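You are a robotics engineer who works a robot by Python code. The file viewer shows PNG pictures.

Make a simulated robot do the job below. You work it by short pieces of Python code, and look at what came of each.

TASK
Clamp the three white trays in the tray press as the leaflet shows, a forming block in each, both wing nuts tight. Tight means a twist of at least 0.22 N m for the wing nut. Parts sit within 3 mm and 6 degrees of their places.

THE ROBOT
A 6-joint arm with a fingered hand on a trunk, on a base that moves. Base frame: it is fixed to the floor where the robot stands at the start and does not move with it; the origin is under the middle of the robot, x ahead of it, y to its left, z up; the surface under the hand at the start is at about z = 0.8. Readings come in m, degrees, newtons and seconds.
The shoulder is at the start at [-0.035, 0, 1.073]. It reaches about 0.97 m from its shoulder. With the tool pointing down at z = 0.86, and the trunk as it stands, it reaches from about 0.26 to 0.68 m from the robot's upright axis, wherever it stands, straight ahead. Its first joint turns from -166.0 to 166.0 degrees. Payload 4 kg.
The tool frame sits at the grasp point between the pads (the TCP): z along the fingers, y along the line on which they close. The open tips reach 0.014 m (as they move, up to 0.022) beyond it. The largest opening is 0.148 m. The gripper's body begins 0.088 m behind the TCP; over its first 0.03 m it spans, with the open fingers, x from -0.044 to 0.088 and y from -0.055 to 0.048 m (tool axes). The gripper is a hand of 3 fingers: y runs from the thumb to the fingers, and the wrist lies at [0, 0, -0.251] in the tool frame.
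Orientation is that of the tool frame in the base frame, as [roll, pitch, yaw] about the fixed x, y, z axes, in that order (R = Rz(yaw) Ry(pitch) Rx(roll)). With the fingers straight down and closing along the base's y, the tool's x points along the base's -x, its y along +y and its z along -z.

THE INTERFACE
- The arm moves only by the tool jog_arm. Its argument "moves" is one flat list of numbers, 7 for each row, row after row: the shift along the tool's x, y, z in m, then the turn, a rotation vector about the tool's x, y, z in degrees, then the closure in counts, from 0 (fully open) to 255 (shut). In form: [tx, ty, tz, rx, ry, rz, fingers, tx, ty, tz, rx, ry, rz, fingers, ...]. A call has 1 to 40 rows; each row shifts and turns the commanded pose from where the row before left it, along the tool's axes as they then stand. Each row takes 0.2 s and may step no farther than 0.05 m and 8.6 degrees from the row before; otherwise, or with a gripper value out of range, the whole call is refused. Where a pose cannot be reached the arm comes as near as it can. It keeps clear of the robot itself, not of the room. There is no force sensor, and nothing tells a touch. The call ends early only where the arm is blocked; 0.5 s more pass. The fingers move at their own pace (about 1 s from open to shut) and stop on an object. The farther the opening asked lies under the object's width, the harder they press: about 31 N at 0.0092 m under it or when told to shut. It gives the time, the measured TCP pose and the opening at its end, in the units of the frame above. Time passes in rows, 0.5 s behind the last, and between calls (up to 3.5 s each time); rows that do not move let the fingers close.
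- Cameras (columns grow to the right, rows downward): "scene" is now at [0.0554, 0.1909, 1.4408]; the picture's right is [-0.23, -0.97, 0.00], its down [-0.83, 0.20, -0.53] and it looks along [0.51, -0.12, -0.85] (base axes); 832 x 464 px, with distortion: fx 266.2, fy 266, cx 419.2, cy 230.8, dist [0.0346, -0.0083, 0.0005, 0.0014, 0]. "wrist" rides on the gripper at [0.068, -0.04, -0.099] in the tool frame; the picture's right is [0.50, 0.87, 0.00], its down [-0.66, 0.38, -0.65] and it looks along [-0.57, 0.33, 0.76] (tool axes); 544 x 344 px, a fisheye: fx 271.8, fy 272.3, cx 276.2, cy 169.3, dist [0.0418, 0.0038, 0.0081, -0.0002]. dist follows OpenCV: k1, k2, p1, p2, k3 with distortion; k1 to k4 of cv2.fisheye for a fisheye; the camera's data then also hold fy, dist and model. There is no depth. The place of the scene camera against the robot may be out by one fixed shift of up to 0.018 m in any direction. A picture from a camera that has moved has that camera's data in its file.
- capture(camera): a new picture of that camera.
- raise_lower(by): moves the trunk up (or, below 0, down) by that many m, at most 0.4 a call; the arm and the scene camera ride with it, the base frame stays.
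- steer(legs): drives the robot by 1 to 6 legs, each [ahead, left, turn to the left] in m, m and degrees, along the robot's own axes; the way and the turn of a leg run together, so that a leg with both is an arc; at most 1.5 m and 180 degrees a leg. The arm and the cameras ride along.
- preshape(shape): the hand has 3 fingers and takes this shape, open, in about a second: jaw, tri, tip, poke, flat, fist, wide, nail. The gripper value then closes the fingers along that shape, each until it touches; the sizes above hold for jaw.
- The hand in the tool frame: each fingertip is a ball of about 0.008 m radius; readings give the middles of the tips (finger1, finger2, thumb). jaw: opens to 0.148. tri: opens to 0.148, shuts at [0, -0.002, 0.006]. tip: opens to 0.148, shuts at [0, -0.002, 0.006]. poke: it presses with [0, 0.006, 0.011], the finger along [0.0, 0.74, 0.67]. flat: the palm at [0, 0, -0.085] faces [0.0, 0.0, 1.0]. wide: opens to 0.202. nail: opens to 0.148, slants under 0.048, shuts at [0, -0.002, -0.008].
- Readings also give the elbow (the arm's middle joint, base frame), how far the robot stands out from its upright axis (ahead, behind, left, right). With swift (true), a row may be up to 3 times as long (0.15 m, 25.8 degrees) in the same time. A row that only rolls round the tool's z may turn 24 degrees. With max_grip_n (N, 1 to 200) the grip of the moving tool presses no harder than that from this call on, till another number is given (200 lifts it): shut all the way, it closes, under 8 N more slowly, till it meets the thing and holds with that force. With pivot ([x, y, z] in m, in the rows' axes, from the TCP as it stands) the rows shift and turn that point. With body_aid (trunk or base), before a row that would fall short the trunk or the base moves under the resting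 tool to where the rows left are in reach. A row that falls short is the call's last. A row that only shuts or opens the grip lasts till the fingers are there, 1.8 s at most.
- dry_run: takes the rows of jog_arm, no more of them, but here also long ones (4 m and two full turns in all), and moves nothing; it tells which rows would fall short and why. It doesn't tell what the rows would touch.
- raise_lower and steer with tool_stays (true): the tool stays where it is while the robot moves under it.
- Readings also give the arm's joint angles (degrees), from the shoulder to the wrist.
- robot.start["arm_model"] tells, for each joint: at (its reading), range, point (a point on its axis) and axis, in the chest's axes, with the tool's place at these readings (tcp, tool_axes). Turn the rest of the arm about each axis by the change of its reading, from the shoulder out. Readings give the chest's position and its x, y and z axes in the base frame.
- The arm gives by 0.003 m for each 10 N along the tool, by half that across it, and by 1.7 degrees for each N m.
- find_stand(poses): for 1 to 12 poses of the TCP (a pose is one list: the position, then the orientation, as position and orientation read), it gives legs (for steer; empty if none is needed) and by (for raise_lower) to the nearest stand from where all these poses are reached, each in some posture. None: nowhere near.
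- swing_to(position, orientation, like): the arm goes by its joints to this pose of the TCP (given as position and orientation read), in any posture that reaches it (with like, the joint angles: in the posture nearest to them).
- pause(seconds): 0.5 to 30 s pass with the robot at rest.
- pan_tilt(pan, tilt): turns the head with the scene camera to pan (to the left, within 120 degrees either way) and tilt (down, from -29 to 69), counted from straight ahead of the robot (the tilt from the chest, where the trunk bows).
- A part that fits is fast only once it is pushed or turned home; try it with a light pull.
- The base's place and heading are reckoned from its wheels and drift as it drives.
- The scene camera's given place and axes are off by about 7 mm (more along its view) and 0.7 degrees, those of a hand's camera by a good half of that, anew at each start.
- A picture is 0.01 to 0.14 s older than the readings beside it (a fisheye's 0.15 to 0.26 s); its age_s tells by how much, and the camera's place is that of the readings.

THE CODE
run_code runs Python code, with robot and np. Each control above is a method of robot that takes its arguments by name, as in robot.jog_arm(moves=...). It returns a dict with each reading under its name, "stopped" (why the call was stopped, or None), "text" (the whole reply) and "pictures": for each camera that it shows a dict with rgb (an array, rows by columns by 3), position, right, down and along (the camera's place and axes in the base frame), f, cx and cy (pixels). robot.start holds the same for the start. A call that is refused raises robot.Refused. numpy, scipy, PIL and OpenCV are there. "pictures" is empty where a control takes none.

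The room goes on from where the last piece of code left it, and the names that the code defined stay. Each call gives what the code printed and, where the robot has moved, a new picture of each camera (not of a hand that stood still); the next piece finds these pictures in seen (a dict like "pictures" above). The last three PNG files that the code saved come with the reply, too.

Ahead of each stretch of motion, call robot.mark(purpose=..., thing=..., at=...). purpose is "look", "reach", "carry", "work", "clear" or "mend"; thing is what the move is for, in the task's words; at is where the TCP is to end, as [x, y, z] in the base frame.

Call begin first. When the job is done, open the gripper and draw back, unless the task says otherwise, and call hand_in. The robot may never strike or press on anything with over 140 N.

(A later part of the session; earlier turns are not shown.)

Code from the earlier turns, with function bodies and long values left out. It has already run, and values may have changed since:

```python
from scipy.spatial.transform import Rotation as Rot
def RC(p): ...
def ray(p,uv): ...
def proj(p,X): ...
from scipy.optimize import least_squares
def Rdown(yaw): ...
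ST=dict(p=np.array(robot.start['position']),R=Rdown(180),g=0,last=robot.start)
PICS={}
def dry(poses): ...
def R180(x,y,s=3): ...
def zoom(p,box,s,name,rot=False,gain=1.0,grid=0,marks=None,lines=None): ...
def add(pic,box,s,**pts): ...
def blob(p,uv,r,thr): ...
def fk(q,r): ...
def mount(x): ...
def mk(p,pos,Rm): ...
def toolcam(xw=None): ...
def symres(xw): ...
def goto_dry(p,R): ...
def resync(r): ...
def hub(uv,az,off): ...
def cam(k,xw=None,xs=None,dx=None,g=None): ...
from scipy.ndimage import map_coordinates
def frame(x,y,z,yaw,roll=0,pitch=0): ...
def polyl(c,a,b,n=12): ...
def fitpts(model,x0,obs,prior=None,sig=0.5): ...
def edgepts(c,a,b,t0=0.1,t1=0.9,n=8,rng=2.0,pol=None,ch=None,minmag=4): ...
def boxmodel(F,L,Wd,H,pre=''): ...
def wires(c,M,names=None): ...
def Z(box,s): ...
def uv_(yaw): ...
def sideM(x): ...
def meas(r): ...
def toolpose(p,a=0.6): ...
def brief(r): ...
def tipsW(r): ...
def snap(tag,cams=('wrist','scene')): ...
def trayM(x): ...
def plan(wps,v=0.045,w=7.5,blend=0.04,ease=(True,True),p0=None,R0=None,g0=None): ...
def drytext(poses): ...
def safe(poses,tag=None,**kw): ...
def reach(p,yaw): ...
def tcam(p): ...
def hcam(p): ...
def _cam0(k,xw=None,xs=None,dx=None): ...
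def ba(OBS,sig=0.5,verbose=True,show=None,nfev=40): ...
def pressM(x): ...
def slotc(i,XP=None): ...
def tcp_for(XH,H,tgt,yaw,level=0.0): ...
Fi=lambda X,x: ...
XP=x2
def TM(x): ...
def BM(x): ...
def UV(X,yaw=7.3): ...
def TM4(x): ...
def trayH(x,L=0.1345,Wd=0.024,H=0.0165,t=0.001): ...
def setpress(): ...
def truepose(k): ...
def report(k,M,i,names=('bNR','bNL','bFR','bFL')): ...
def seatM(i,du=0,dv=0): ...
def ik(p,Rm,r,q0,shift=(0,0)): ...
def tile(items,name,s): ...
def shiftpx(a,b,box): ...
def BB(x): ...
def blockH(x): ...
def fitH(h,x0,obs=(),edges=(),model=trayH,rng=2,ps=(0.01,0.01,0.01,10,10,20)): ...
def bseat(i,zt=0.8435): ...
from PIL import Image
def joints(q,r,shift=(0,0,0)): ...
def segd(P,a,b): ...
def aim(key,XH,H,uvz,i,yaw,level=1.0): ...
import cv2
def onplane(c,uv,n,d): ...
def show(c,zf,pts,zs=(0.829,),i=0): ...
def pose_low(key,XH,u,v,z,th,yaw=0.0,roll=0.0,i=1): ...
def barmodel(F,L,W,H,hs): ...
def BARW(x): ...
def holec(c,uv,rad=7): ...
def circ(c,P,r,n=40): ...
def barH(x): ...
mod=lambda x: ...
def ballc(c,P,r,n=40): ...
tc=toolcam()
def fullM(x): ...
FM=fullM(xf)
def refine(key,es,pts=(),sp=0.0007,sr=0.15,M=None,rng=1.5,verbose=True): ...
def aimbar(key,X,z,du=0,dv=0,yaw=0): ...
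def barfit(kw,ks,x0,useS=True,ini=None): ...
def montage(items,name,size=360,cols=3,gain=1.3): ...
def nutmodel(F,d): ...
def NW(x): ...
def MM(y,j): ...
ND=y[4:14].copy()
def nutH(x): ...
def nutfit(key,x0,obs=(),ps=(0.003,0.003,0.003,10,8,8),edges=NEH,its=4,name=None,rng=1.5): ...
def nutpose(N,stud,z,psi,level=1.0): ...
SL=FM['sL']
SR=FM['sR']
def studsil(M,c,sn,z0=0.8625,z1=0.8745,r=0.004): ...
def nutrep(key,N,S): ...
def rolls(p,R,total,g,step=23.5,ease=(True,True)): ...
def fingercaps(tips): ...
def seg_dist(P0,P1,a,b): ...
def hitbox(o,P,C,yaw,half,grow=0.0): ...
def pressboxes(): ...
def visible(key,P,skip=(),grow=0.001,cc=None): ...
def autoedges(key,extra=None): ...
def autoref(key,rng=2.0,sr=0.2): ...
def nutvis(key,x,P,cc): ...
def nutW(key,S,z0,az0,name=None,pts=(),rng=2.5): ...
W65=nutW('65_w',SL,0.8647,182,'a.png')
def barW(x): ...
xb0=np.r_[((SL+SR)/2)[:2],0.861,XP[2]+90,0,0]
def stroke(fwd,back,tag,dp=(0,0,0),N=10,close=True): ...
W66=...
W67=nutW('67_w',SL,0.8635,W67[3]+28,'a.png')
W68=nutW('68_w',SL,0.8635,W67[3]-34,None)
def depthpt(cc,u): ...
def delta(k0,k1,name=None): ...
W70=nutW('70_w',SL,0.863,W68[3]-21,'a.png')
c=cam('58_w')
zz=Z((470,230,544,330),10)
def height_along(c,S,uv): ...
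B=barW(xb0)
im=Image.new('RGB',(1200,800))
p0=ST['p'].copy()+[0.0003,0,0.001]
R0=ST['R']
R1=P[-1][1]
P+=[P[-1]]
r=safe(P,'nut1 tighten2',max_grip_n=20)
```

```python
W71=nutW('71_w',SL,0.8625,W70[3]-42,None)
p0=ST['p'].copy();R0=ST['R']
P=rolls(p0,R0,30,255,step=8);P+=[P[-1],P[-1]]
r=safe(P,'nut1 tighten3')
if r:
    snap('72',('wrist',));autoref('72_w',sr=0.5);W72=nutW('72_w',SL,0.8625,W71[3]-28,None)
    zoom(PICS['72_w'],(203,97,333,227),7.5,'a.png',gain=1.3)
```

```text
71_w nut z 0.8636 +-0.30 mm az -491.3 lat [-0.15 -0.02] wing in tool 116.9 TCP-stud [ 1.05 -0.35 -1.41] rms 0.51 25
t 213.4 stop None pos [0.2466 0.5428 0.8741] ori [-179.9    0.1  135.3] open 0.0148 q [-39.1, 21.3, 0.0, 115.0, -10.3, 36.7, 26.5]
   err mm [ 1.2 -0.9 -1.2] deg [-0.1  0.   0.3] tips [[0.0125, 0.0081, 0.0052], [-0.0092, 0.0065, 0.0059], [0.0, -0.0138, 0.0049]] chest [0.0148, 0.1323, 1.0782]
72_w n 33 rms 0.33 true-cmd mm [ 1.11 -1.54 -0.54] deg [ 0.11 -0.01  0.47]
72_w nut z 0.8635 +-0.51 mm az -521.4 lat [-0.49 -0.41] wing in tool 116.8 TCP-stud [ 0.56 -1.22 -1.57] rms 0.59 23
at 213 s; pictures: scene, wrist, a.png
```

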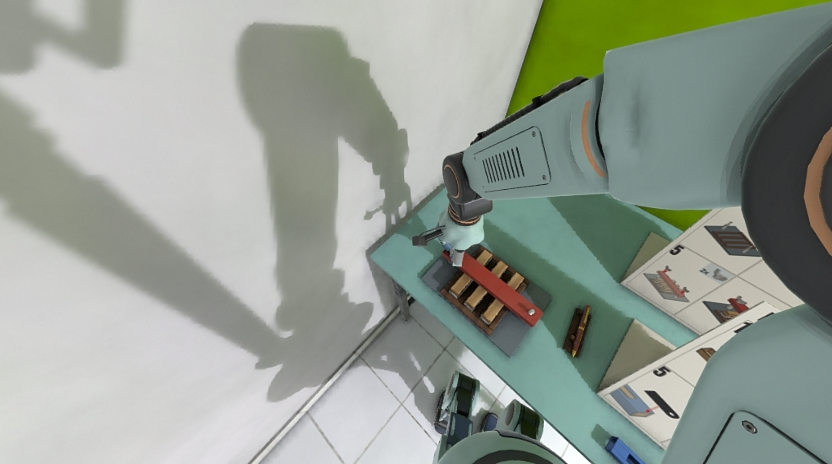

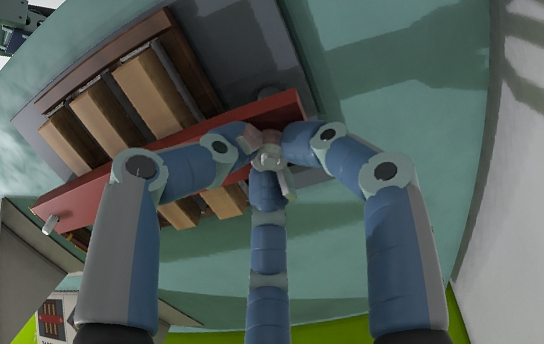

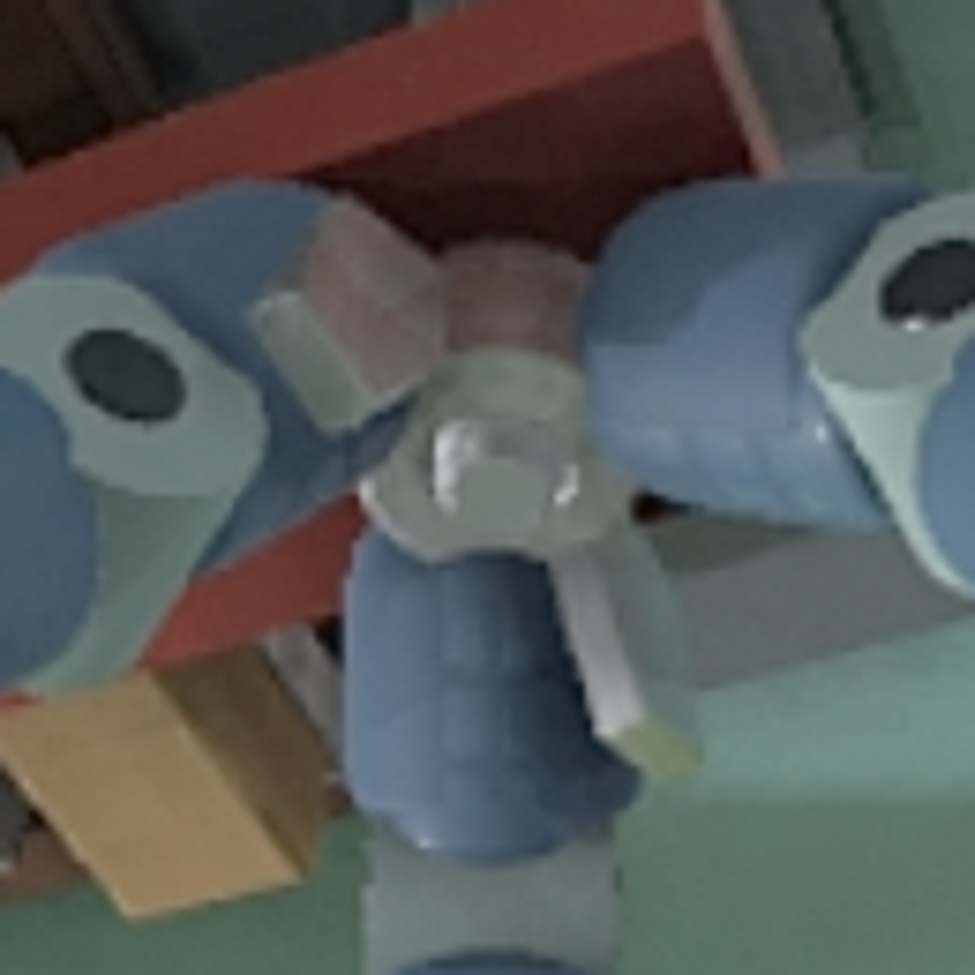

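```python
def turnlook(a,tag,S,W,step=11,**kw):
    p0=ST['p'].copy();R0=ST['R']
    P=rolls(p0,R0,a,255,step=step);P+=[P[-1],P[-1]]
    r=safe(P,'nut turn',**kw)
    if not r: return W
    snap(tag,('wrist',));autoref(tag+'_w',sr=0.5);W2=nutW(tag+'_w',S,W[2],W[3]-a,None)
    zoom(PICS[tag+'_w'],(203,97,333,227),7.5,'a.png',gain=1.3);return W2
W73=turnlook(45,'73',SL,W72)
```

```text
t 215.1 stop None pos [0.2465 0.5419 0.8737] ori [-179.8    0.1   90.2] open 0.0149 q [-39.0, 21.3, 0.0, 115.2, -10.0, 36.6, 71.2]
   err mm [ 1.1 -1.9 -1.6] deg [-0.1  0.2  0.2] tips [[0.0121, 0.0069, 0.005], [-0.0099, 0.0049, 0.0056], [0.0, -0.0138, 0.0049]] chest [0.0146, 0.1322, 1.0781]
73_w n 20 rms 0.36 true-cmd mm [ 0.93 -0.57 -0.51] deg [-0.25  0.22  0.24]
73_w nut z 0.8626 +-0.44 mm az -565.0 lat [0.22 0.25] wing in tool 115.2 TCP-stud [ 0.38 -0.25 -1.53] rms 0.51 17
at 215 s; pictures: scene, wrist, a.png
```

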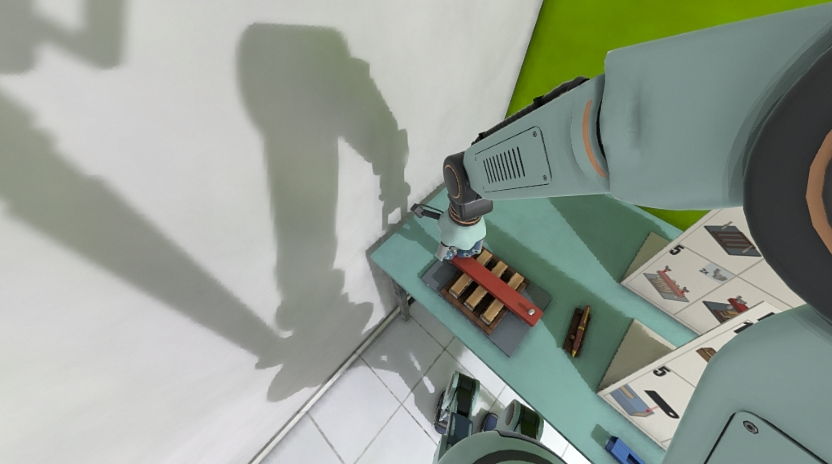

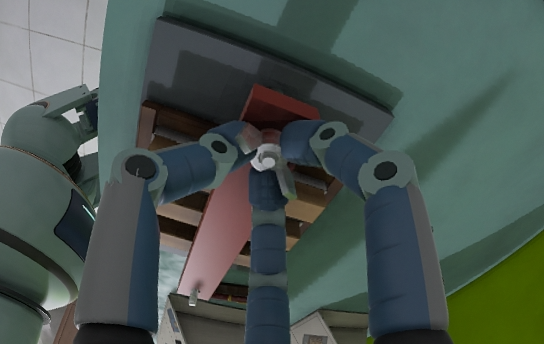

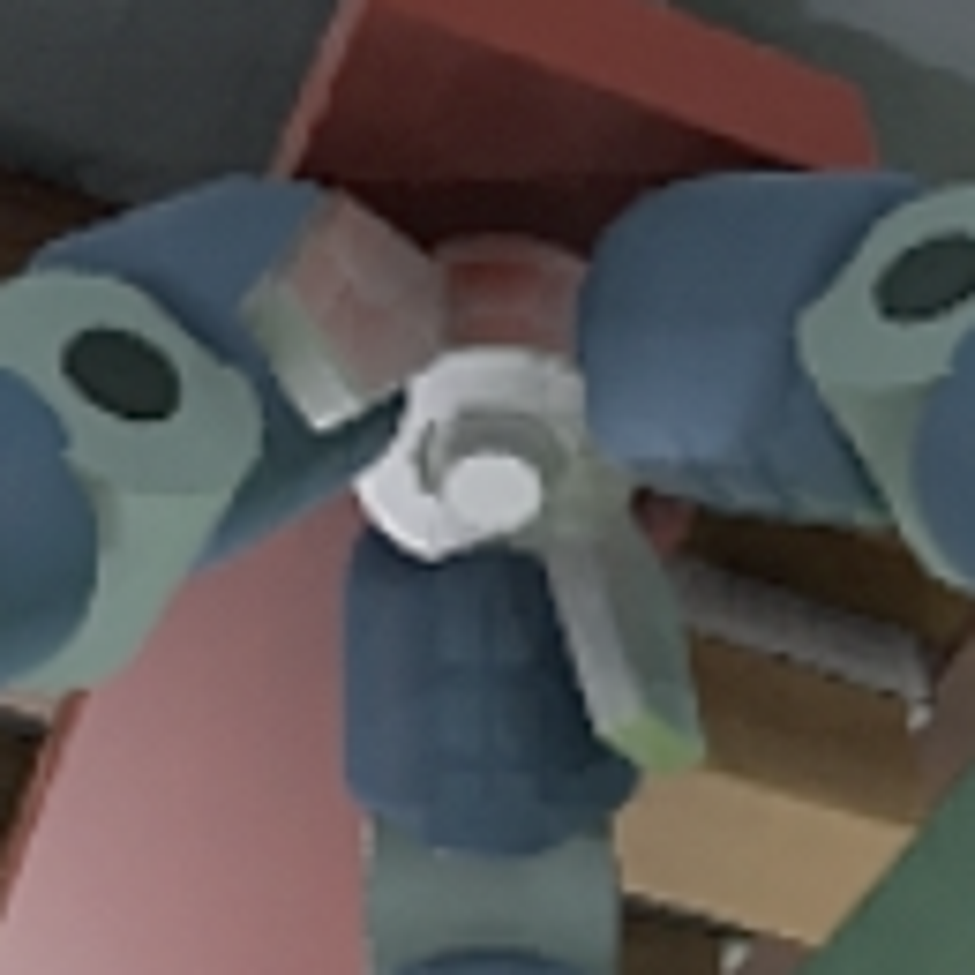

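```python
print(ST['last']['text'])
zoom(PICS['73_w'],(0,0,544,344),2,'a.png')
```

```text
clock: 215.1
position: [0.2466, 0.5422, 0.8736]
orientation: [-179.8, 0.1, 90.2]
opening: 0.0149
shape: jaw
fingertips: [[0.0121, 0.0069, 0.005], [-0.0099, 0.0049, 0.0056], [0.0, -0.0138, 0.0049]]
joint angles: [-39.0, 21.3, 0.0, 115.2, -10.0, 36.6, 71.2]
elbow: [0.1659, 0.3212, 1.3812]
joints allow a turn about the tool's z of: [100.0, -240.0]
trunk travel left (down, up): [-0.225, 0.092]
robot x, y, heading: [0.0746, 0.1582, 24.7]
stands out: [0.379, 0.302, 0.383, 0.26]
chest position: [0.0146, 0.1322, 1.0781]
chest axes: [[0.895, 0.4128, -0.1689], [-0.4188, 0.9081, 0.0002], [0.1534, 0.0706, 0.9856]]
head pan, tilt: [24.9, 59.9]
at 215 s; pictures: a.png
```

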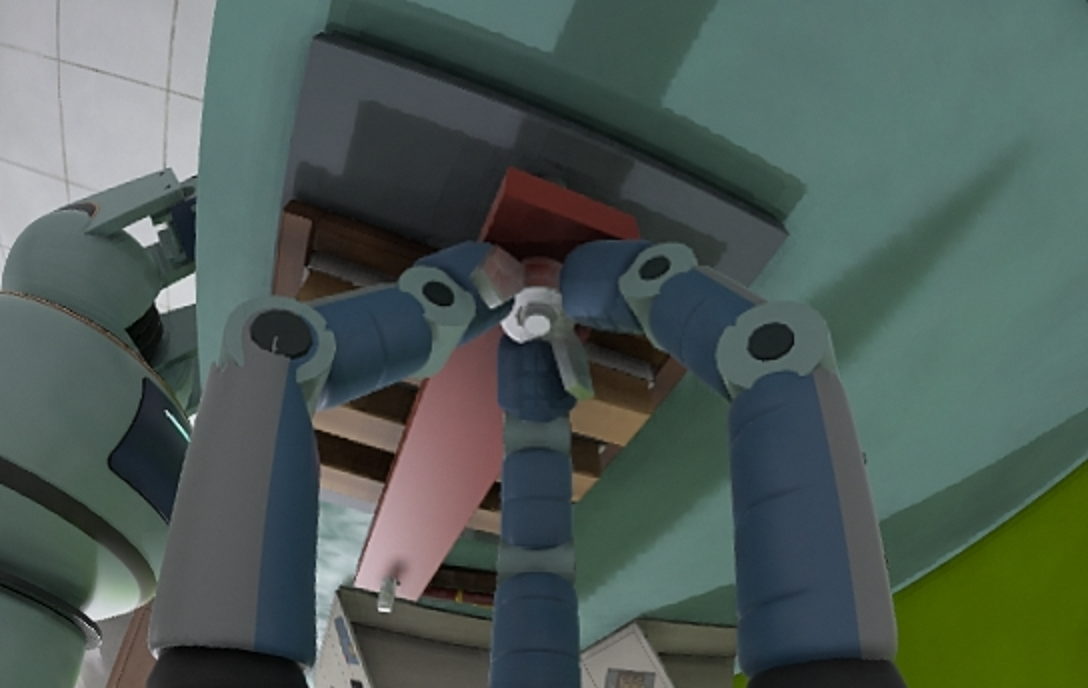

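```python
print(list(FM.keys()))
print(XP)
cc=cam('73_w')
zoom(cc,(160,250,260,330),10,'a.png',gain=1.2,lines=wires(cc,FM,[k for k in FM if np.ndim(FM[k])==2]))
zoom(cc,(160,250,260,330),10,'b.png',gain=1.2)
s=snap('74',('scene',))
zoom(PICS['74_s'],(200,100,620,400),2.6,'c.png',gain=1.1)
print([k for k in PICS])
```

```text
['tRr', 'bRr', 'cRrN', 'cRrF', 'tRl', 'bRl', 'cRlN', 'cRlF', 'tRN', 'bRN', 'tRF', 'bRF', 'tMr', 'bMr', 'cMrN', 'cMrF', 'tMl', 'bMl', 'cMlN', 'cMlF', 'tMN', 'bMN', 'tMF', 'bMF', 'tLr', 'bLr', 'cLrN', 'cLrF', 'tLl', 'bLl', 'cLlN', 'cLlF', 'tLN', 'bLN', 'tLF', 'bLF', 'oR', 'obR', 'sR', 'svR', 'pR', 'fNR', 'pNR', 'fFR', 'pFR', 'oL', 'obL', 'sL', 'svL', 'pL', 'fNL', 'pNL', 'fFL', 'pFL', 'oN', 'obN', 'iN', 'pN', 'oF', 'obF', 'iF', 'pF', 'BRtNR', 'BRbNR', 'BRtNL', 'BRbNL', 'BRtFR', 'BRbFR', 'BRtFL', 'BRbFL', 'BRtR', 'BRtL', 'BRtN', 'BRtF', 'BRbR', 'BRbL', 'BRbN', 'BRbF', 'BRvNR', 'BRvNL', 'BRvFR', 'BRvFL', 'BMtNR', 'BMbNR', 'BMtNL', 'BMbNL', 'BMtFR', 'BMbFR', 'BMtFL', 'BMbFL', 'BMtR', 'BMtL', 'BMtN', 'BMtF', 'BMbR', 'BMbL', 'BMbN', 'BMbF', 'BMvNR', 'BMvNL', 'BMvFR', 'BMvFL', 'BLtNR', 'BLbNR', 'BLtNL', 'BLbNL', 'BLtFR', 'BLbFR', 'BLtFL', 'BLbFL', 'BLtR', 'BLtL', 'BLtN', 'BLtF', 'BLbR', 'BLbL', 'BLbN', 'BLbF', 'BLvNR', 'BLvNL', 'BLvFR', 'BLvFL', 'sR0', 'sR20', 'sR40', 'sR60', 'sR80', 'sR100', 'sR120', 'sR140', 'sR160', 'sR180', 'sR200', 'sR220', 'sR240', 'sR260', 'sR280', 'sR300', 'sR320', 'sR340', 'svR0', 'svR20', 'svR40', 'svR60', 'svR80', 'svR100', 'svR120', 'svR140', 'svR160', 'svR180', 'svR200', 'svR220', 'svR240', 'svR260', 'svR280', 'svR300', 'svR320', 'svR340', 'sL0', 'sL20', 'sL40', 'sL60', 'sL80', 'sL100', 'sL120', 'sL140', 'sL160', 'sL180', 'sL200', 'sL220', 'sL240', 'sL260', 'sL280', 'sL300', 'sL320', 'sL340', 'svL0', 'svL20', 'svL40', 'svL60', 'svL80',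 'svL100', 'svL120', 'svL140', 'svL160', 'svL180', 'svL200', 'svL220', 'svL240', 'svL260', 'svL280', 'svL300', 'svL320', 'svL340']
[0.2576 0.4444 6.7908 0.811  0.0098 0.028  0.0425 0.1375 0.0117 0.012
 0.1699 0.2495 0.1    0.877  0.8443]
['0_s', '0_w', '1_s', '2_w', '2_s', '3_w', '3_s', '4_w', '4_s', '5_w', '5_s', '6_w', '6_s', '7_w', '7_s', '8_w', '8_s', '9_w', '9_s', '10_w', '11_w', '11_s', '12_w', '12_s', '13_w', '13_s', '14_w', '15_w', '15_s', '16_w', '16_s', '17_w', '18_w', '18_s', '19_w', '20_w', '21_w', '21_s', '22_w', '22_s', '23_w', '24_w', '24_s', '25_w', '26_w', '26_s', '27_w', '27_s', '27b_w', '28_w', '29_w', '29_s', '30_w', '31_w', '32_w', '32_s', '33_w', '33_s', '34_w', '35_w', '35_s', '36_w', '37_w', '38_w', '38_s', '39_w', '39_s', '40_w', '40_s', '41_w', '42_w', '42_s', '42b_w', '42b_s', '43_w', '43_s', '44_w', '44_s', '45_w', '45_s', '46_w', '46_s', '47_w', '47_s', '48_w', '48_s', '49_w', '50_w', '51_w', '52_w', '53_w', '53_s', '54_w', '54_s', '55_w', '55_s', '56_w', '56_s', '57_w', '57_s', '58_w', '59_w', '60_w', '60_s', '61_w', '61_s', '62_w', '63_w', '64_w', '64_s', '65_w', '65_s', '66_w', '67_w', '68_w', '69_w', '70_w', '71_w', '72_w', '73_w', '74_s']
at 215 s; pictures: a.png, b.png, c.png
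```

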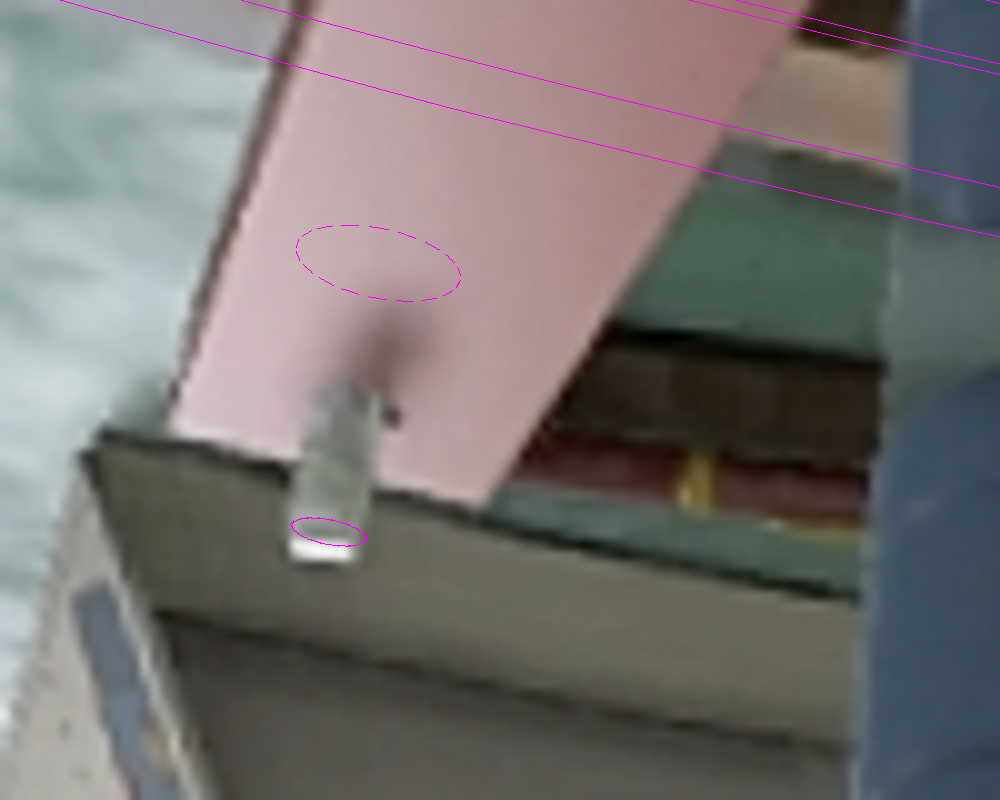

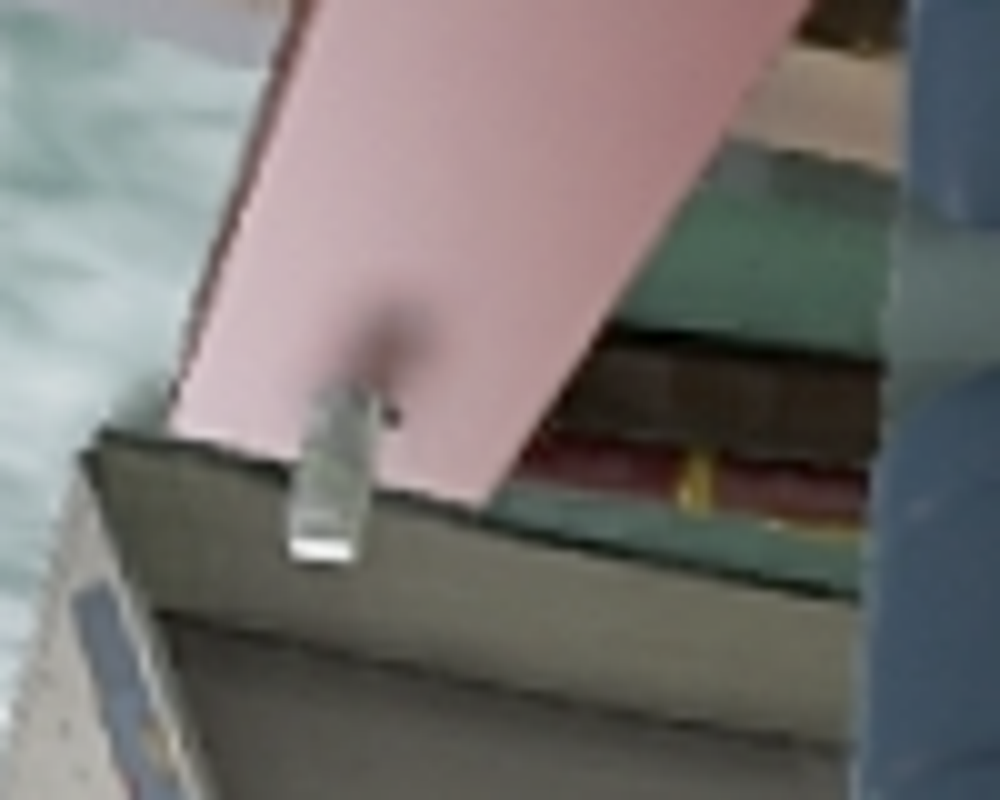

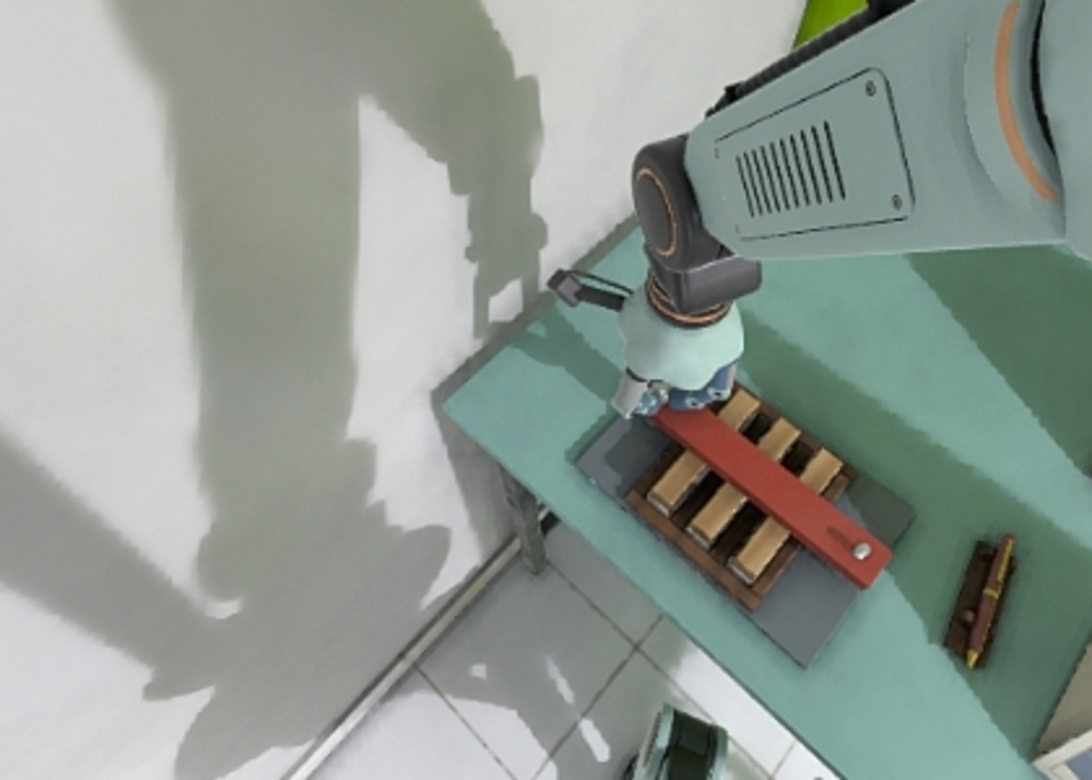

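```python
def redness(k):
    im=PICS[k]['rgb'].astype(np.float32);return im[...,0]-im[...,1]
def shiftbox(a,b,box):
    x0,y0,x1,y1=box;ys,xs=np.mgrid[y0:y1,x0:x1];A=cv2.GaussianBlur(a,(0,0),0.7);B=cv2.GaussianBlur(b,(0,0),0.7);I0=A[ys,xs].ravel()
    f=lambda d:(map_coordinates(B,[ys.ravel()+d[1],xs.ravel()+d[0]],order=3,mode='nearest')*(1+d[2])+d[3]-I0)/3
    s=least_squares(f,np.zeros(4),loss='soft_l1',x_scale=[1,1,.1,10]);return s.x[:2]
def gray(k): return cv2.cvtColor(PICS[k]['rgb'],cv2.COLOR_RGB2GRAY).astype(np.float32)
def barend(k0,k1):
    a=shiftbox(redness(k0),redness(k1),(510,296,548,330));b=shiftbox(gray(k0),gray(k1),(495,338,525,360));c=shiftbox(gray(k0),gray(k1),(560,300,595,360))
    print(k0,k1,'bar end px',np.round(a,2),'base corner',np.round(b,2),'pen',np.round(c,2))
for k in ['56_s','57_s','60_s','61_s','64_s','65_s']: barend(k,'74_s')
cs=cam('74_s');print(proj(cs,np.array([SR,SR+[0,0,0.001]])))
```

```text
56_s 74_s bar end px [ 0.56 -0.57] base corner [-0.01  0.1 ] pen [-0.04 -0.01]
57_s 74_s bar end px [ 0.47 -0.58] base corner [-0.    0.06] pen [-0.1   0.13]
60_s 74_s bar end px [ 0.44 -0.59] base corner [0.   0.23] pen [-0.08  0.01]
61_s 74_s bar end px [ 0.47 -0.57] base corner [-0.01  0.17] pen [-0.04  0.02]
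64_s 74_s bar end px [ 0.54 -0.62] base corner [-0.    0.05] pen [-0.03  0.02]
65_s 74_s bar end px [ 0.38 -0.43] base corner [0.   0.24] pen [-0.05  0.02]
[[530.8755 310.2832]
 [531.0569 310.1647]]
at 215 s; pictures: none, as the robot has not moved
```

```python
ims=[]
for k in ['%d_w'%i for i in range(55,74)]:
    if k not in PICS: continue
    cc=cam(k);u=proj(cc,SR);print(k,np.round(PICS[k]['ori'],1),np.round(PICS[k]['tcp'],4),np.round(u,1),'dx' in PICS[k])
```

```text
55_w [179.9  -1.5  96. ] [0.2671 0.4443 0.8846] [190.9 244.3] True
56_w [179.   -3.4  96.2] [0.2658 0.4435 0.8609] [185.1 276.1] True
57_w [-179.7   -0.1 -126.9] [0.4353 0.4185 0.8572] [629.5  26.7] False
58_w [-179.9   -0.2 -127.4] [0.4339 0.4186 0.8156] [725.4  63.5] False
59_w [-179.8   -0.1 -127.4] [0.434  0.4188 0.8155] [726.6  63.8] False
60_w [179.8   0.1 -43.8] [0.2483 0.5444 0.9066] [567.2  51.7] True
61_w [179.9   0.1 -43.9] [0.2468 0.5435 0.8847] [592.7  61.7] True
62_w [179.9   0.2 -43.9] [0.2462 0.5448 0.8809] [597.4  64. ] True
63_w [180.    0.2 -43.9] [0.2471 0.5435 0.8778] [603.6  68. ] True
64_w [-179.8    0.    -2.2] [0.2463 0.5447 0.8765] [499.9 232.1] False
65_w [179.8  -0.1 -57.7] [0.2449 0.5435 0.8742] [620.8 -18.5] True
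66_w [179.9  -0.1 -59.8] [0.2447 0.5441 0.874 ] [620.9 -33.1] True
67_w [179.9  -0.1 -60.8] [0.2456 0.5434 0.8738] [622.1 -39.9] True
68_w [179.8   0.1 -91.5] [0.2441 0.5426 0.8745] [ 502.1 -299.5] True
69_w [-179.9    0.1 -117. ] [0.244  0.5441 0.8732] [ 215.4 -383.3] True
70_w [-179.9    0.1 -117. ] [0.2447 0.5435 0.8732] [ 212.2 -390.9] True
71_w [179.9   0.3 165.5] [0.2472 0.5436 0.8741] [-38.7 126.1] True
72_w [-179.9    0.1  135.3] [0.2466 0.5428 0.8741] [ 45.4 231.4] True
73_w [-179.8    0.1   90.2] [0.2465 0.5419 0.8737] [192.4 302.7] True
at 215 s; pictures: none, as the robot has not moved
```

```python
def studticks(cc):
    L=[]
    o=np.array(cc['position']);d=np.r_[(o-SR)[:2],0];d/=np.linalg.norm(d);t=np.cross([0,0,1],d)
    for z in (0.8763,0.8713,0.8663,0.8613):
        c=np.r_[SR[:2],z];L.append(proj(cc,np.array([c+t*0.005,c+t*0.009])));L.append(proj(cc,np.array([c-t*0.005,c-t*0.009])))
    return L
montage([(k,SR-[0,0,0.008],26,studticks) for k in ['56_w','64_w','72_w','73_w']],'a.png',size=520,cols=2)
montage([(k,SR-[0,0,0.008],20) for k in ['56_s','61_s','65_s','74_s']],'b.png',size=480,cols=2)
```

```text
at 215 s; pictures: a.png, b.png
```

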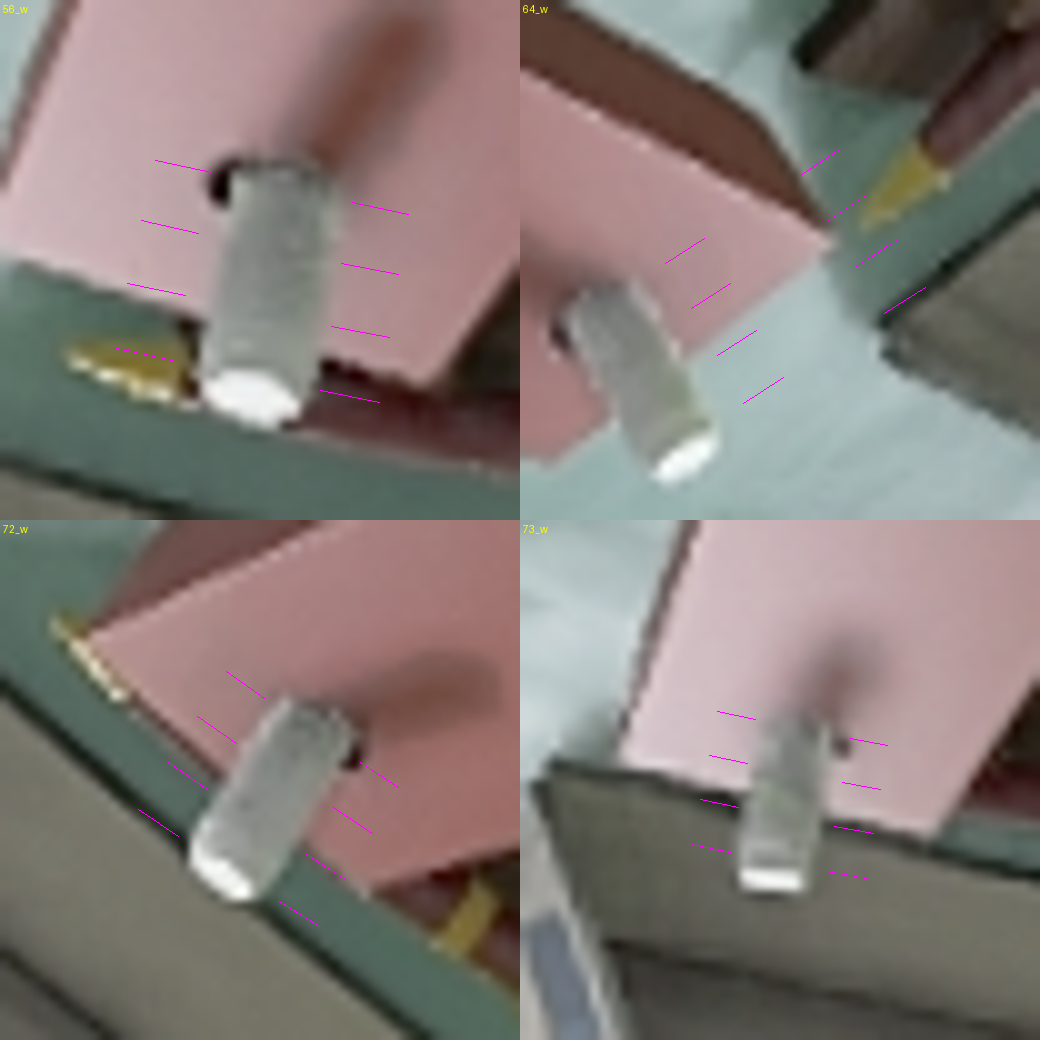

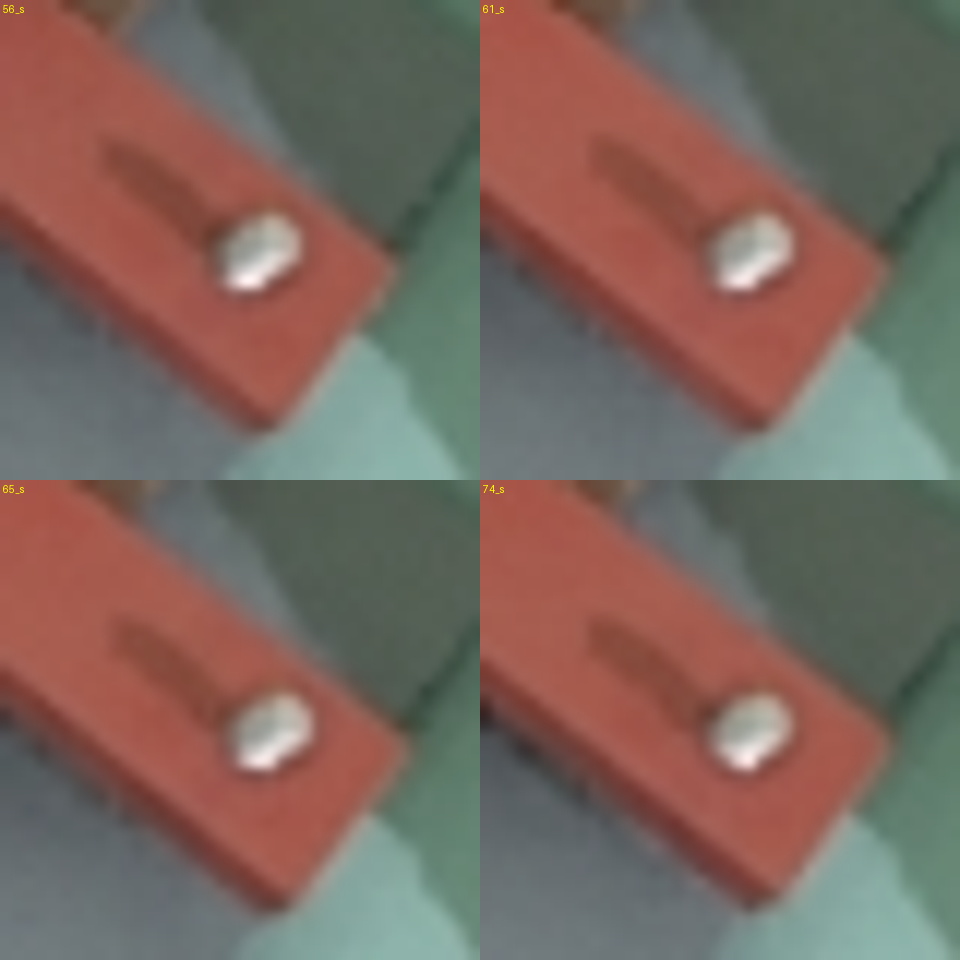

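```python
robot.mark(purpose='work',thing='wing nut',at=[float(x) for x in ST['p']])
W75=turnlook(48,'75',SL,W73)
snap('75',('scene',));barend('74_s','75_s')
print(ST['last']['text'])
montage([(k,SR-[0,0,0.008],26,studticks) for k in ['73_w','75_w']],'b.png',size=480,cols=2)
```

```text
t 216.8 stop None pos [0.2451 0.5421 0.874 ] ori [179.8   0.3  42.4] open 0.0148 q [-39.3, 21.4, 0.0, 115.0, -10.4, 36.9, 119.6]
   err mm [-0.3 -1.6 -1.3] deg [-0.4  0.1  0.4] tips [[0.0121, 0.0069, 0.005], [-0.011, 0.0049, 0.0058], [0.0, -0.0138, 0.0049]] chest [0.0147, 0.1311, 1.078]
75_w n 21 rms 0.47 true-cmd mm [ 0.15 -0.82 -0.9 ] deg [-0.25  0.08  0.51]
75_w nut z 0.8625 +-0.31 mm az -613.9 lat [-0.13  0.18] wing in tool 116.4 TCP-stud [-0.39 -0.51 -1.93] rms 0.38 23
74_s 75_s bar end px [-0.06 -0.23] base corner [ 0.   -0.24] pen [-0.01 -0.07]
clock: 216.8
position: [0.2444, 0.5428, 0.8739]
orientation: [179.8, 0.3, 42.4]
opening: 0.0148
shape: jaw
fingertips: [[0.0121, 0.0069, 0.005], [-0.011, 0.0049, 0.0058], [0.0, -0.0138, 0.0049]]
joint angles: [-39.3, 21.4, 0.0, 115.0, -10.4, 36.9, 119.6]
elbow: [0.1654, 0.321, 1.3805]
joints allow a turn about the tool's z of: [50.0, -290.0]
trunk travel left (down, up): [-0.225, 0.092]
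robot x, y, heading: [0.0746, 0.1582, 24.7]
stands out: [0.396, 0.303, 0.373, 0.26]
chest position: [0.0147, 0.1311, 1.078]
chest axes: [[0.8951, 0.4129, -0.1684], [-0.4188, 0.9081, 0.0003], [0.1531, 0.0703, 0.9857]]
head pan, tilt: [24.9, 59.9]
at 217 s; pictures: scene, wrist, a.png, b.png
```

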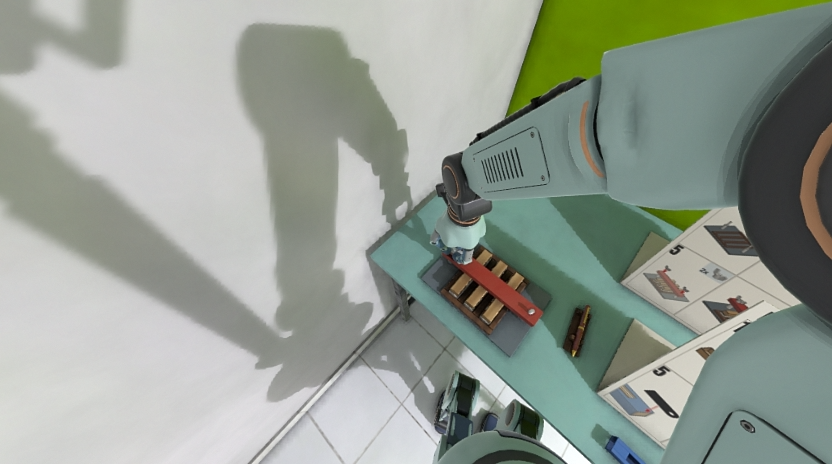

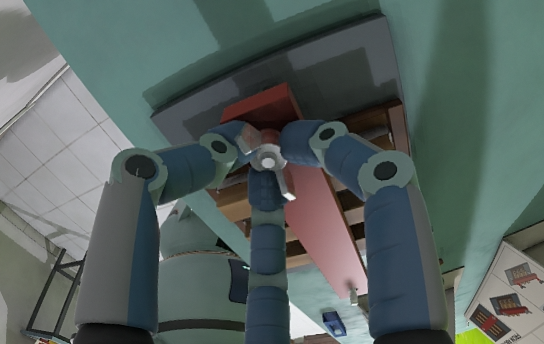

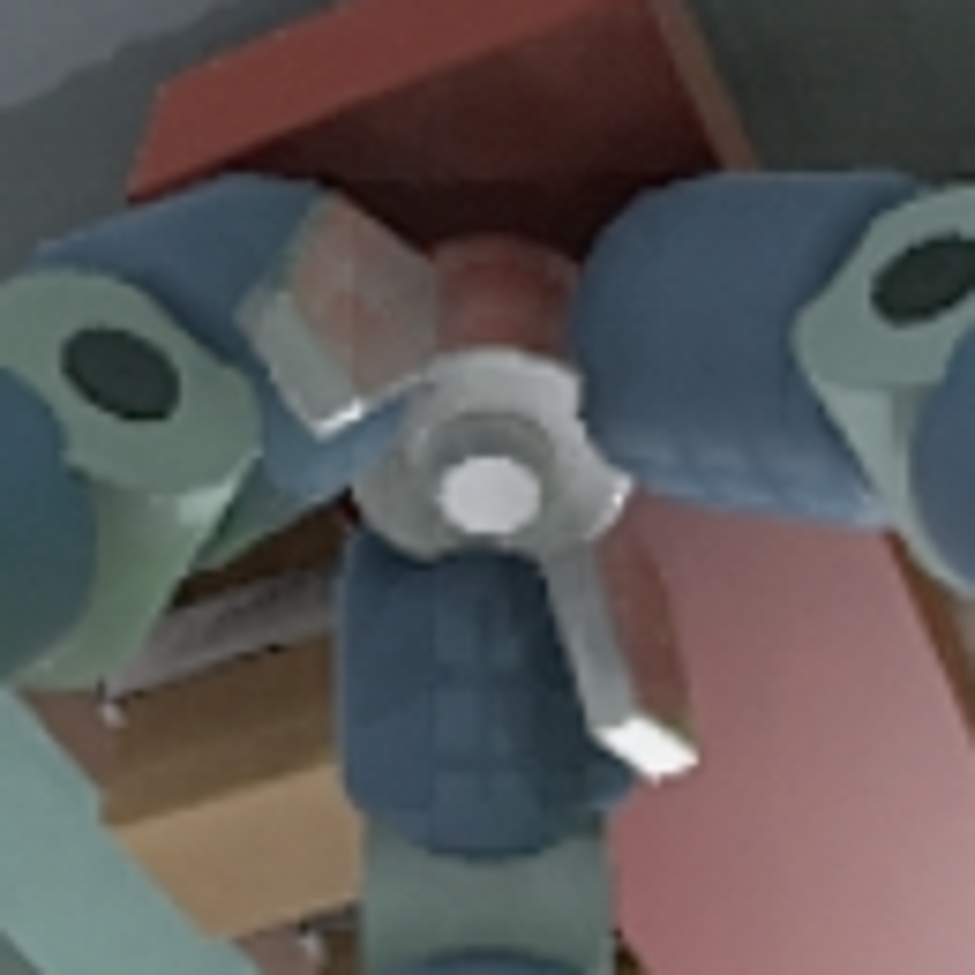

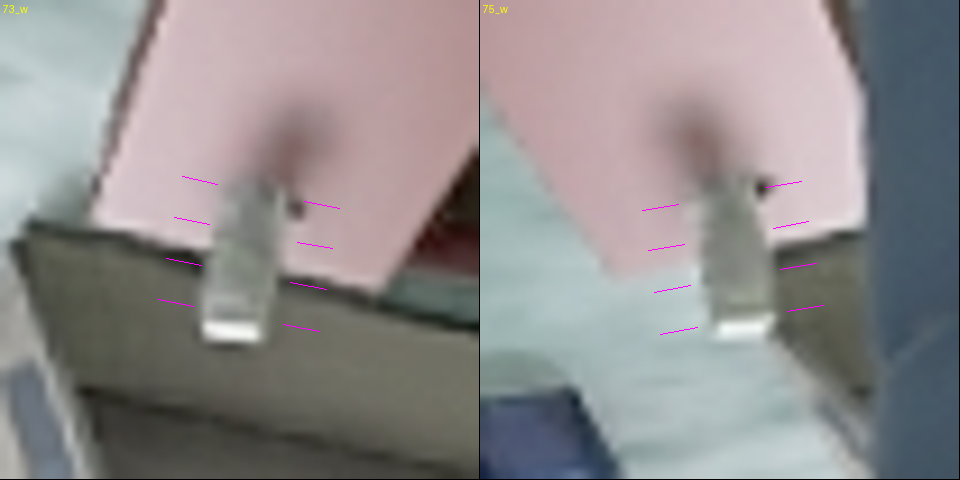

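```python
W76=turnlook(48,'76',SL,W75)
snap('76',('scene',));barend('74_s','76_s')
montage([(k,SR-[0,0,0.008],26,studticks) for k in ['64_w','76_w']],'b.png',size=480,cols=2)
```

```text
t 218.6 stop None pos [0.2441 0.5425 0.8739] ori [179.8   0.1  -5.9] open 0.0147 q [-39.3, 21.3, 0.0, 115.2, -10.3, 36.6, 167.9]
   err mm [-1.3 -1.2 -1.4] deg [-0.2  0.1  0.1] tips [[0.0121, 0.0069, 0.005], [-0.011, 0.0049, 0.0058], [-0.0007, -0.0152, 0.0048]] chest [0.0144, 0.1314, 1.078]
76_w n 33 rms 0.29 true-cmd mm [-1.14 -1.52 -0.95] deg [-0.09  0.07  0.82]
76_w nut z 0.8632 +-0.25 mm az -661.6 lat [-0.02 -0.34] wing in tool 116.4 TCP-stud [-1.68 -1.21 -1.97] rms 0.36 25
74_s 76_s bar end px [ 0.16 -0.2 ] base corner [ 0.  -0.2] pen [ 0.03 -0.02]
at 219 s; pictures: scene, wrist, a.png, b.png
```

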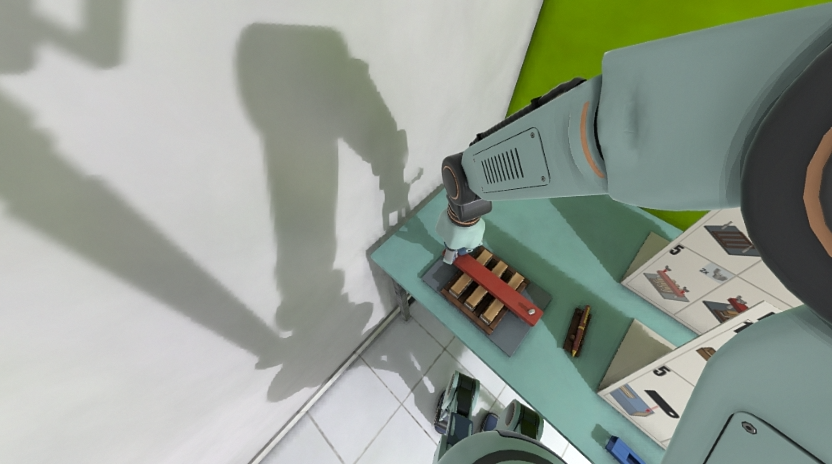

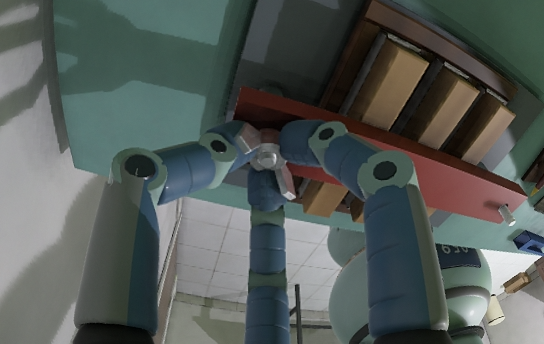

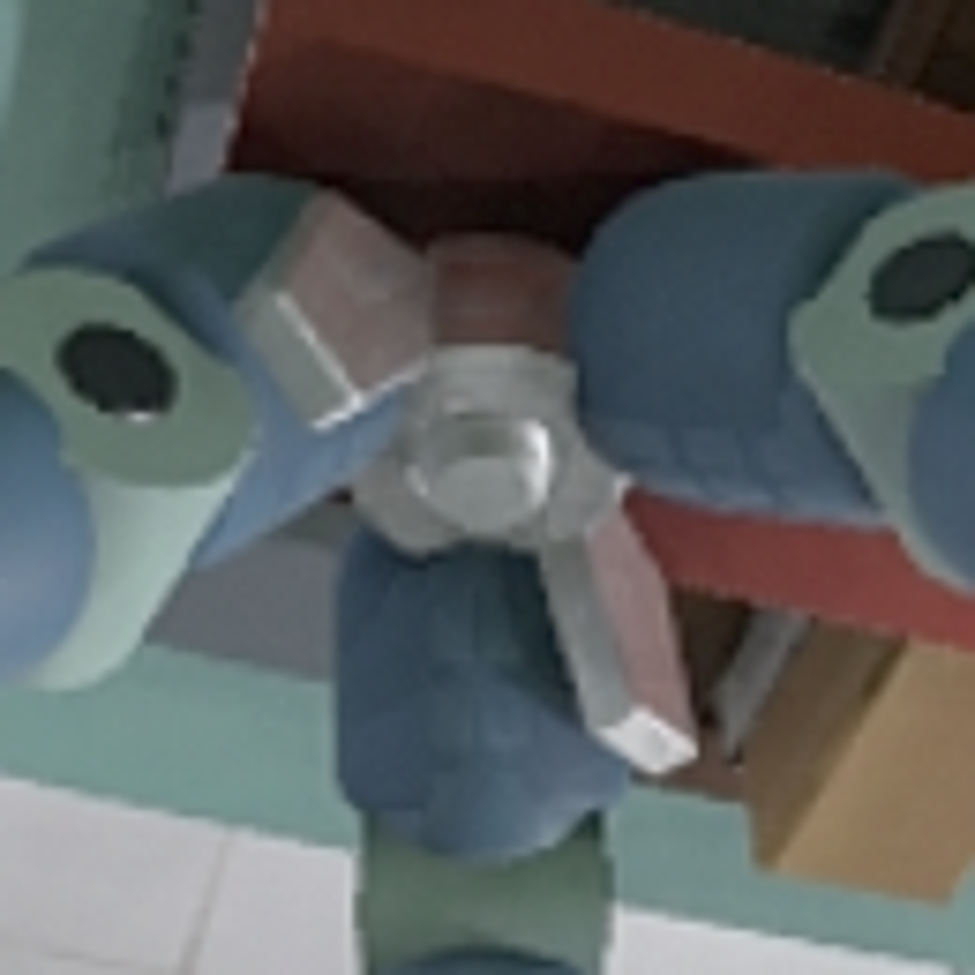

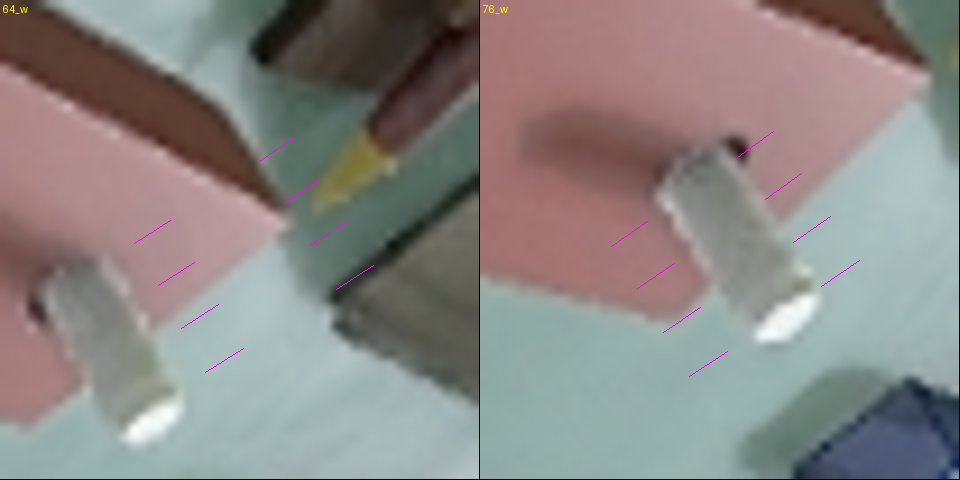

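```python
def restroke(back,fwd,tag,S,W,N=20,p=None,step=16):
    p0=ST['p'].copy() if p is None else np.array(p,float);R0=ST['R']
    P=[(ST['p'].copy(),R0,160)]+rolls(p0,R0,-back,160);R1=P[-1][1]
    P+=[(p0,R1,255)]+rolls(p0,R1,fwd,255,step=step);P+=[P[-1],P[-1]]
    r=safe(P,'nut stroke',max_grip_n=N)
    if not r: return W
    snap(tag);autoref(tag+'_w',sr=0.5);W2=nutW(tag+'_w',S,W[2],W[3]-(fwd-(back-180)),None)
    zoom(PICS[tag+'_w'],(203,97,333,227),7.5,'a.png',gain=1.3);return W2
W77=restroke(183,63,'77',SL,W76)
barend('74_s','77_s')
```

```text
t 225.2 stop None pos [0.246  0.5421 0.8735] ori [-179.9    0.2  114.1] open 0.0132 q [-39.3, 21.4, 0.0, 115.0, -10.5, 36.7, 48.0]
   err mm [ 0.6 -1.6 -1.7] deg [-0.2  0.   0.1] tips [[0.0128, 0.0078, 0.0054], [-0.0114, 0.0058, 0.0054], [-0.0002, -0.0131, 0.0055]] chest [0.0146, 0.1314, 1.078]
77_w n 34 rms 0.35 true-cmd mm [ 0.07 -0.94  0.21] deg [0.51 0.05 0.37]
77_w nut z 0.8639 +-0.26 mm az -726.7 lat [-0.04 -0.04] wing in tool 121.1 TCP-stud [-0.47 -0.62 -0.82] rms 0.48 23
74_s 77_s bar end px [ 0.14 -0.18] base corner [ 0.   -0.22] pen [ 0.01 -0.03]
at 225 s; pictures: scene, wrist, a.png
```

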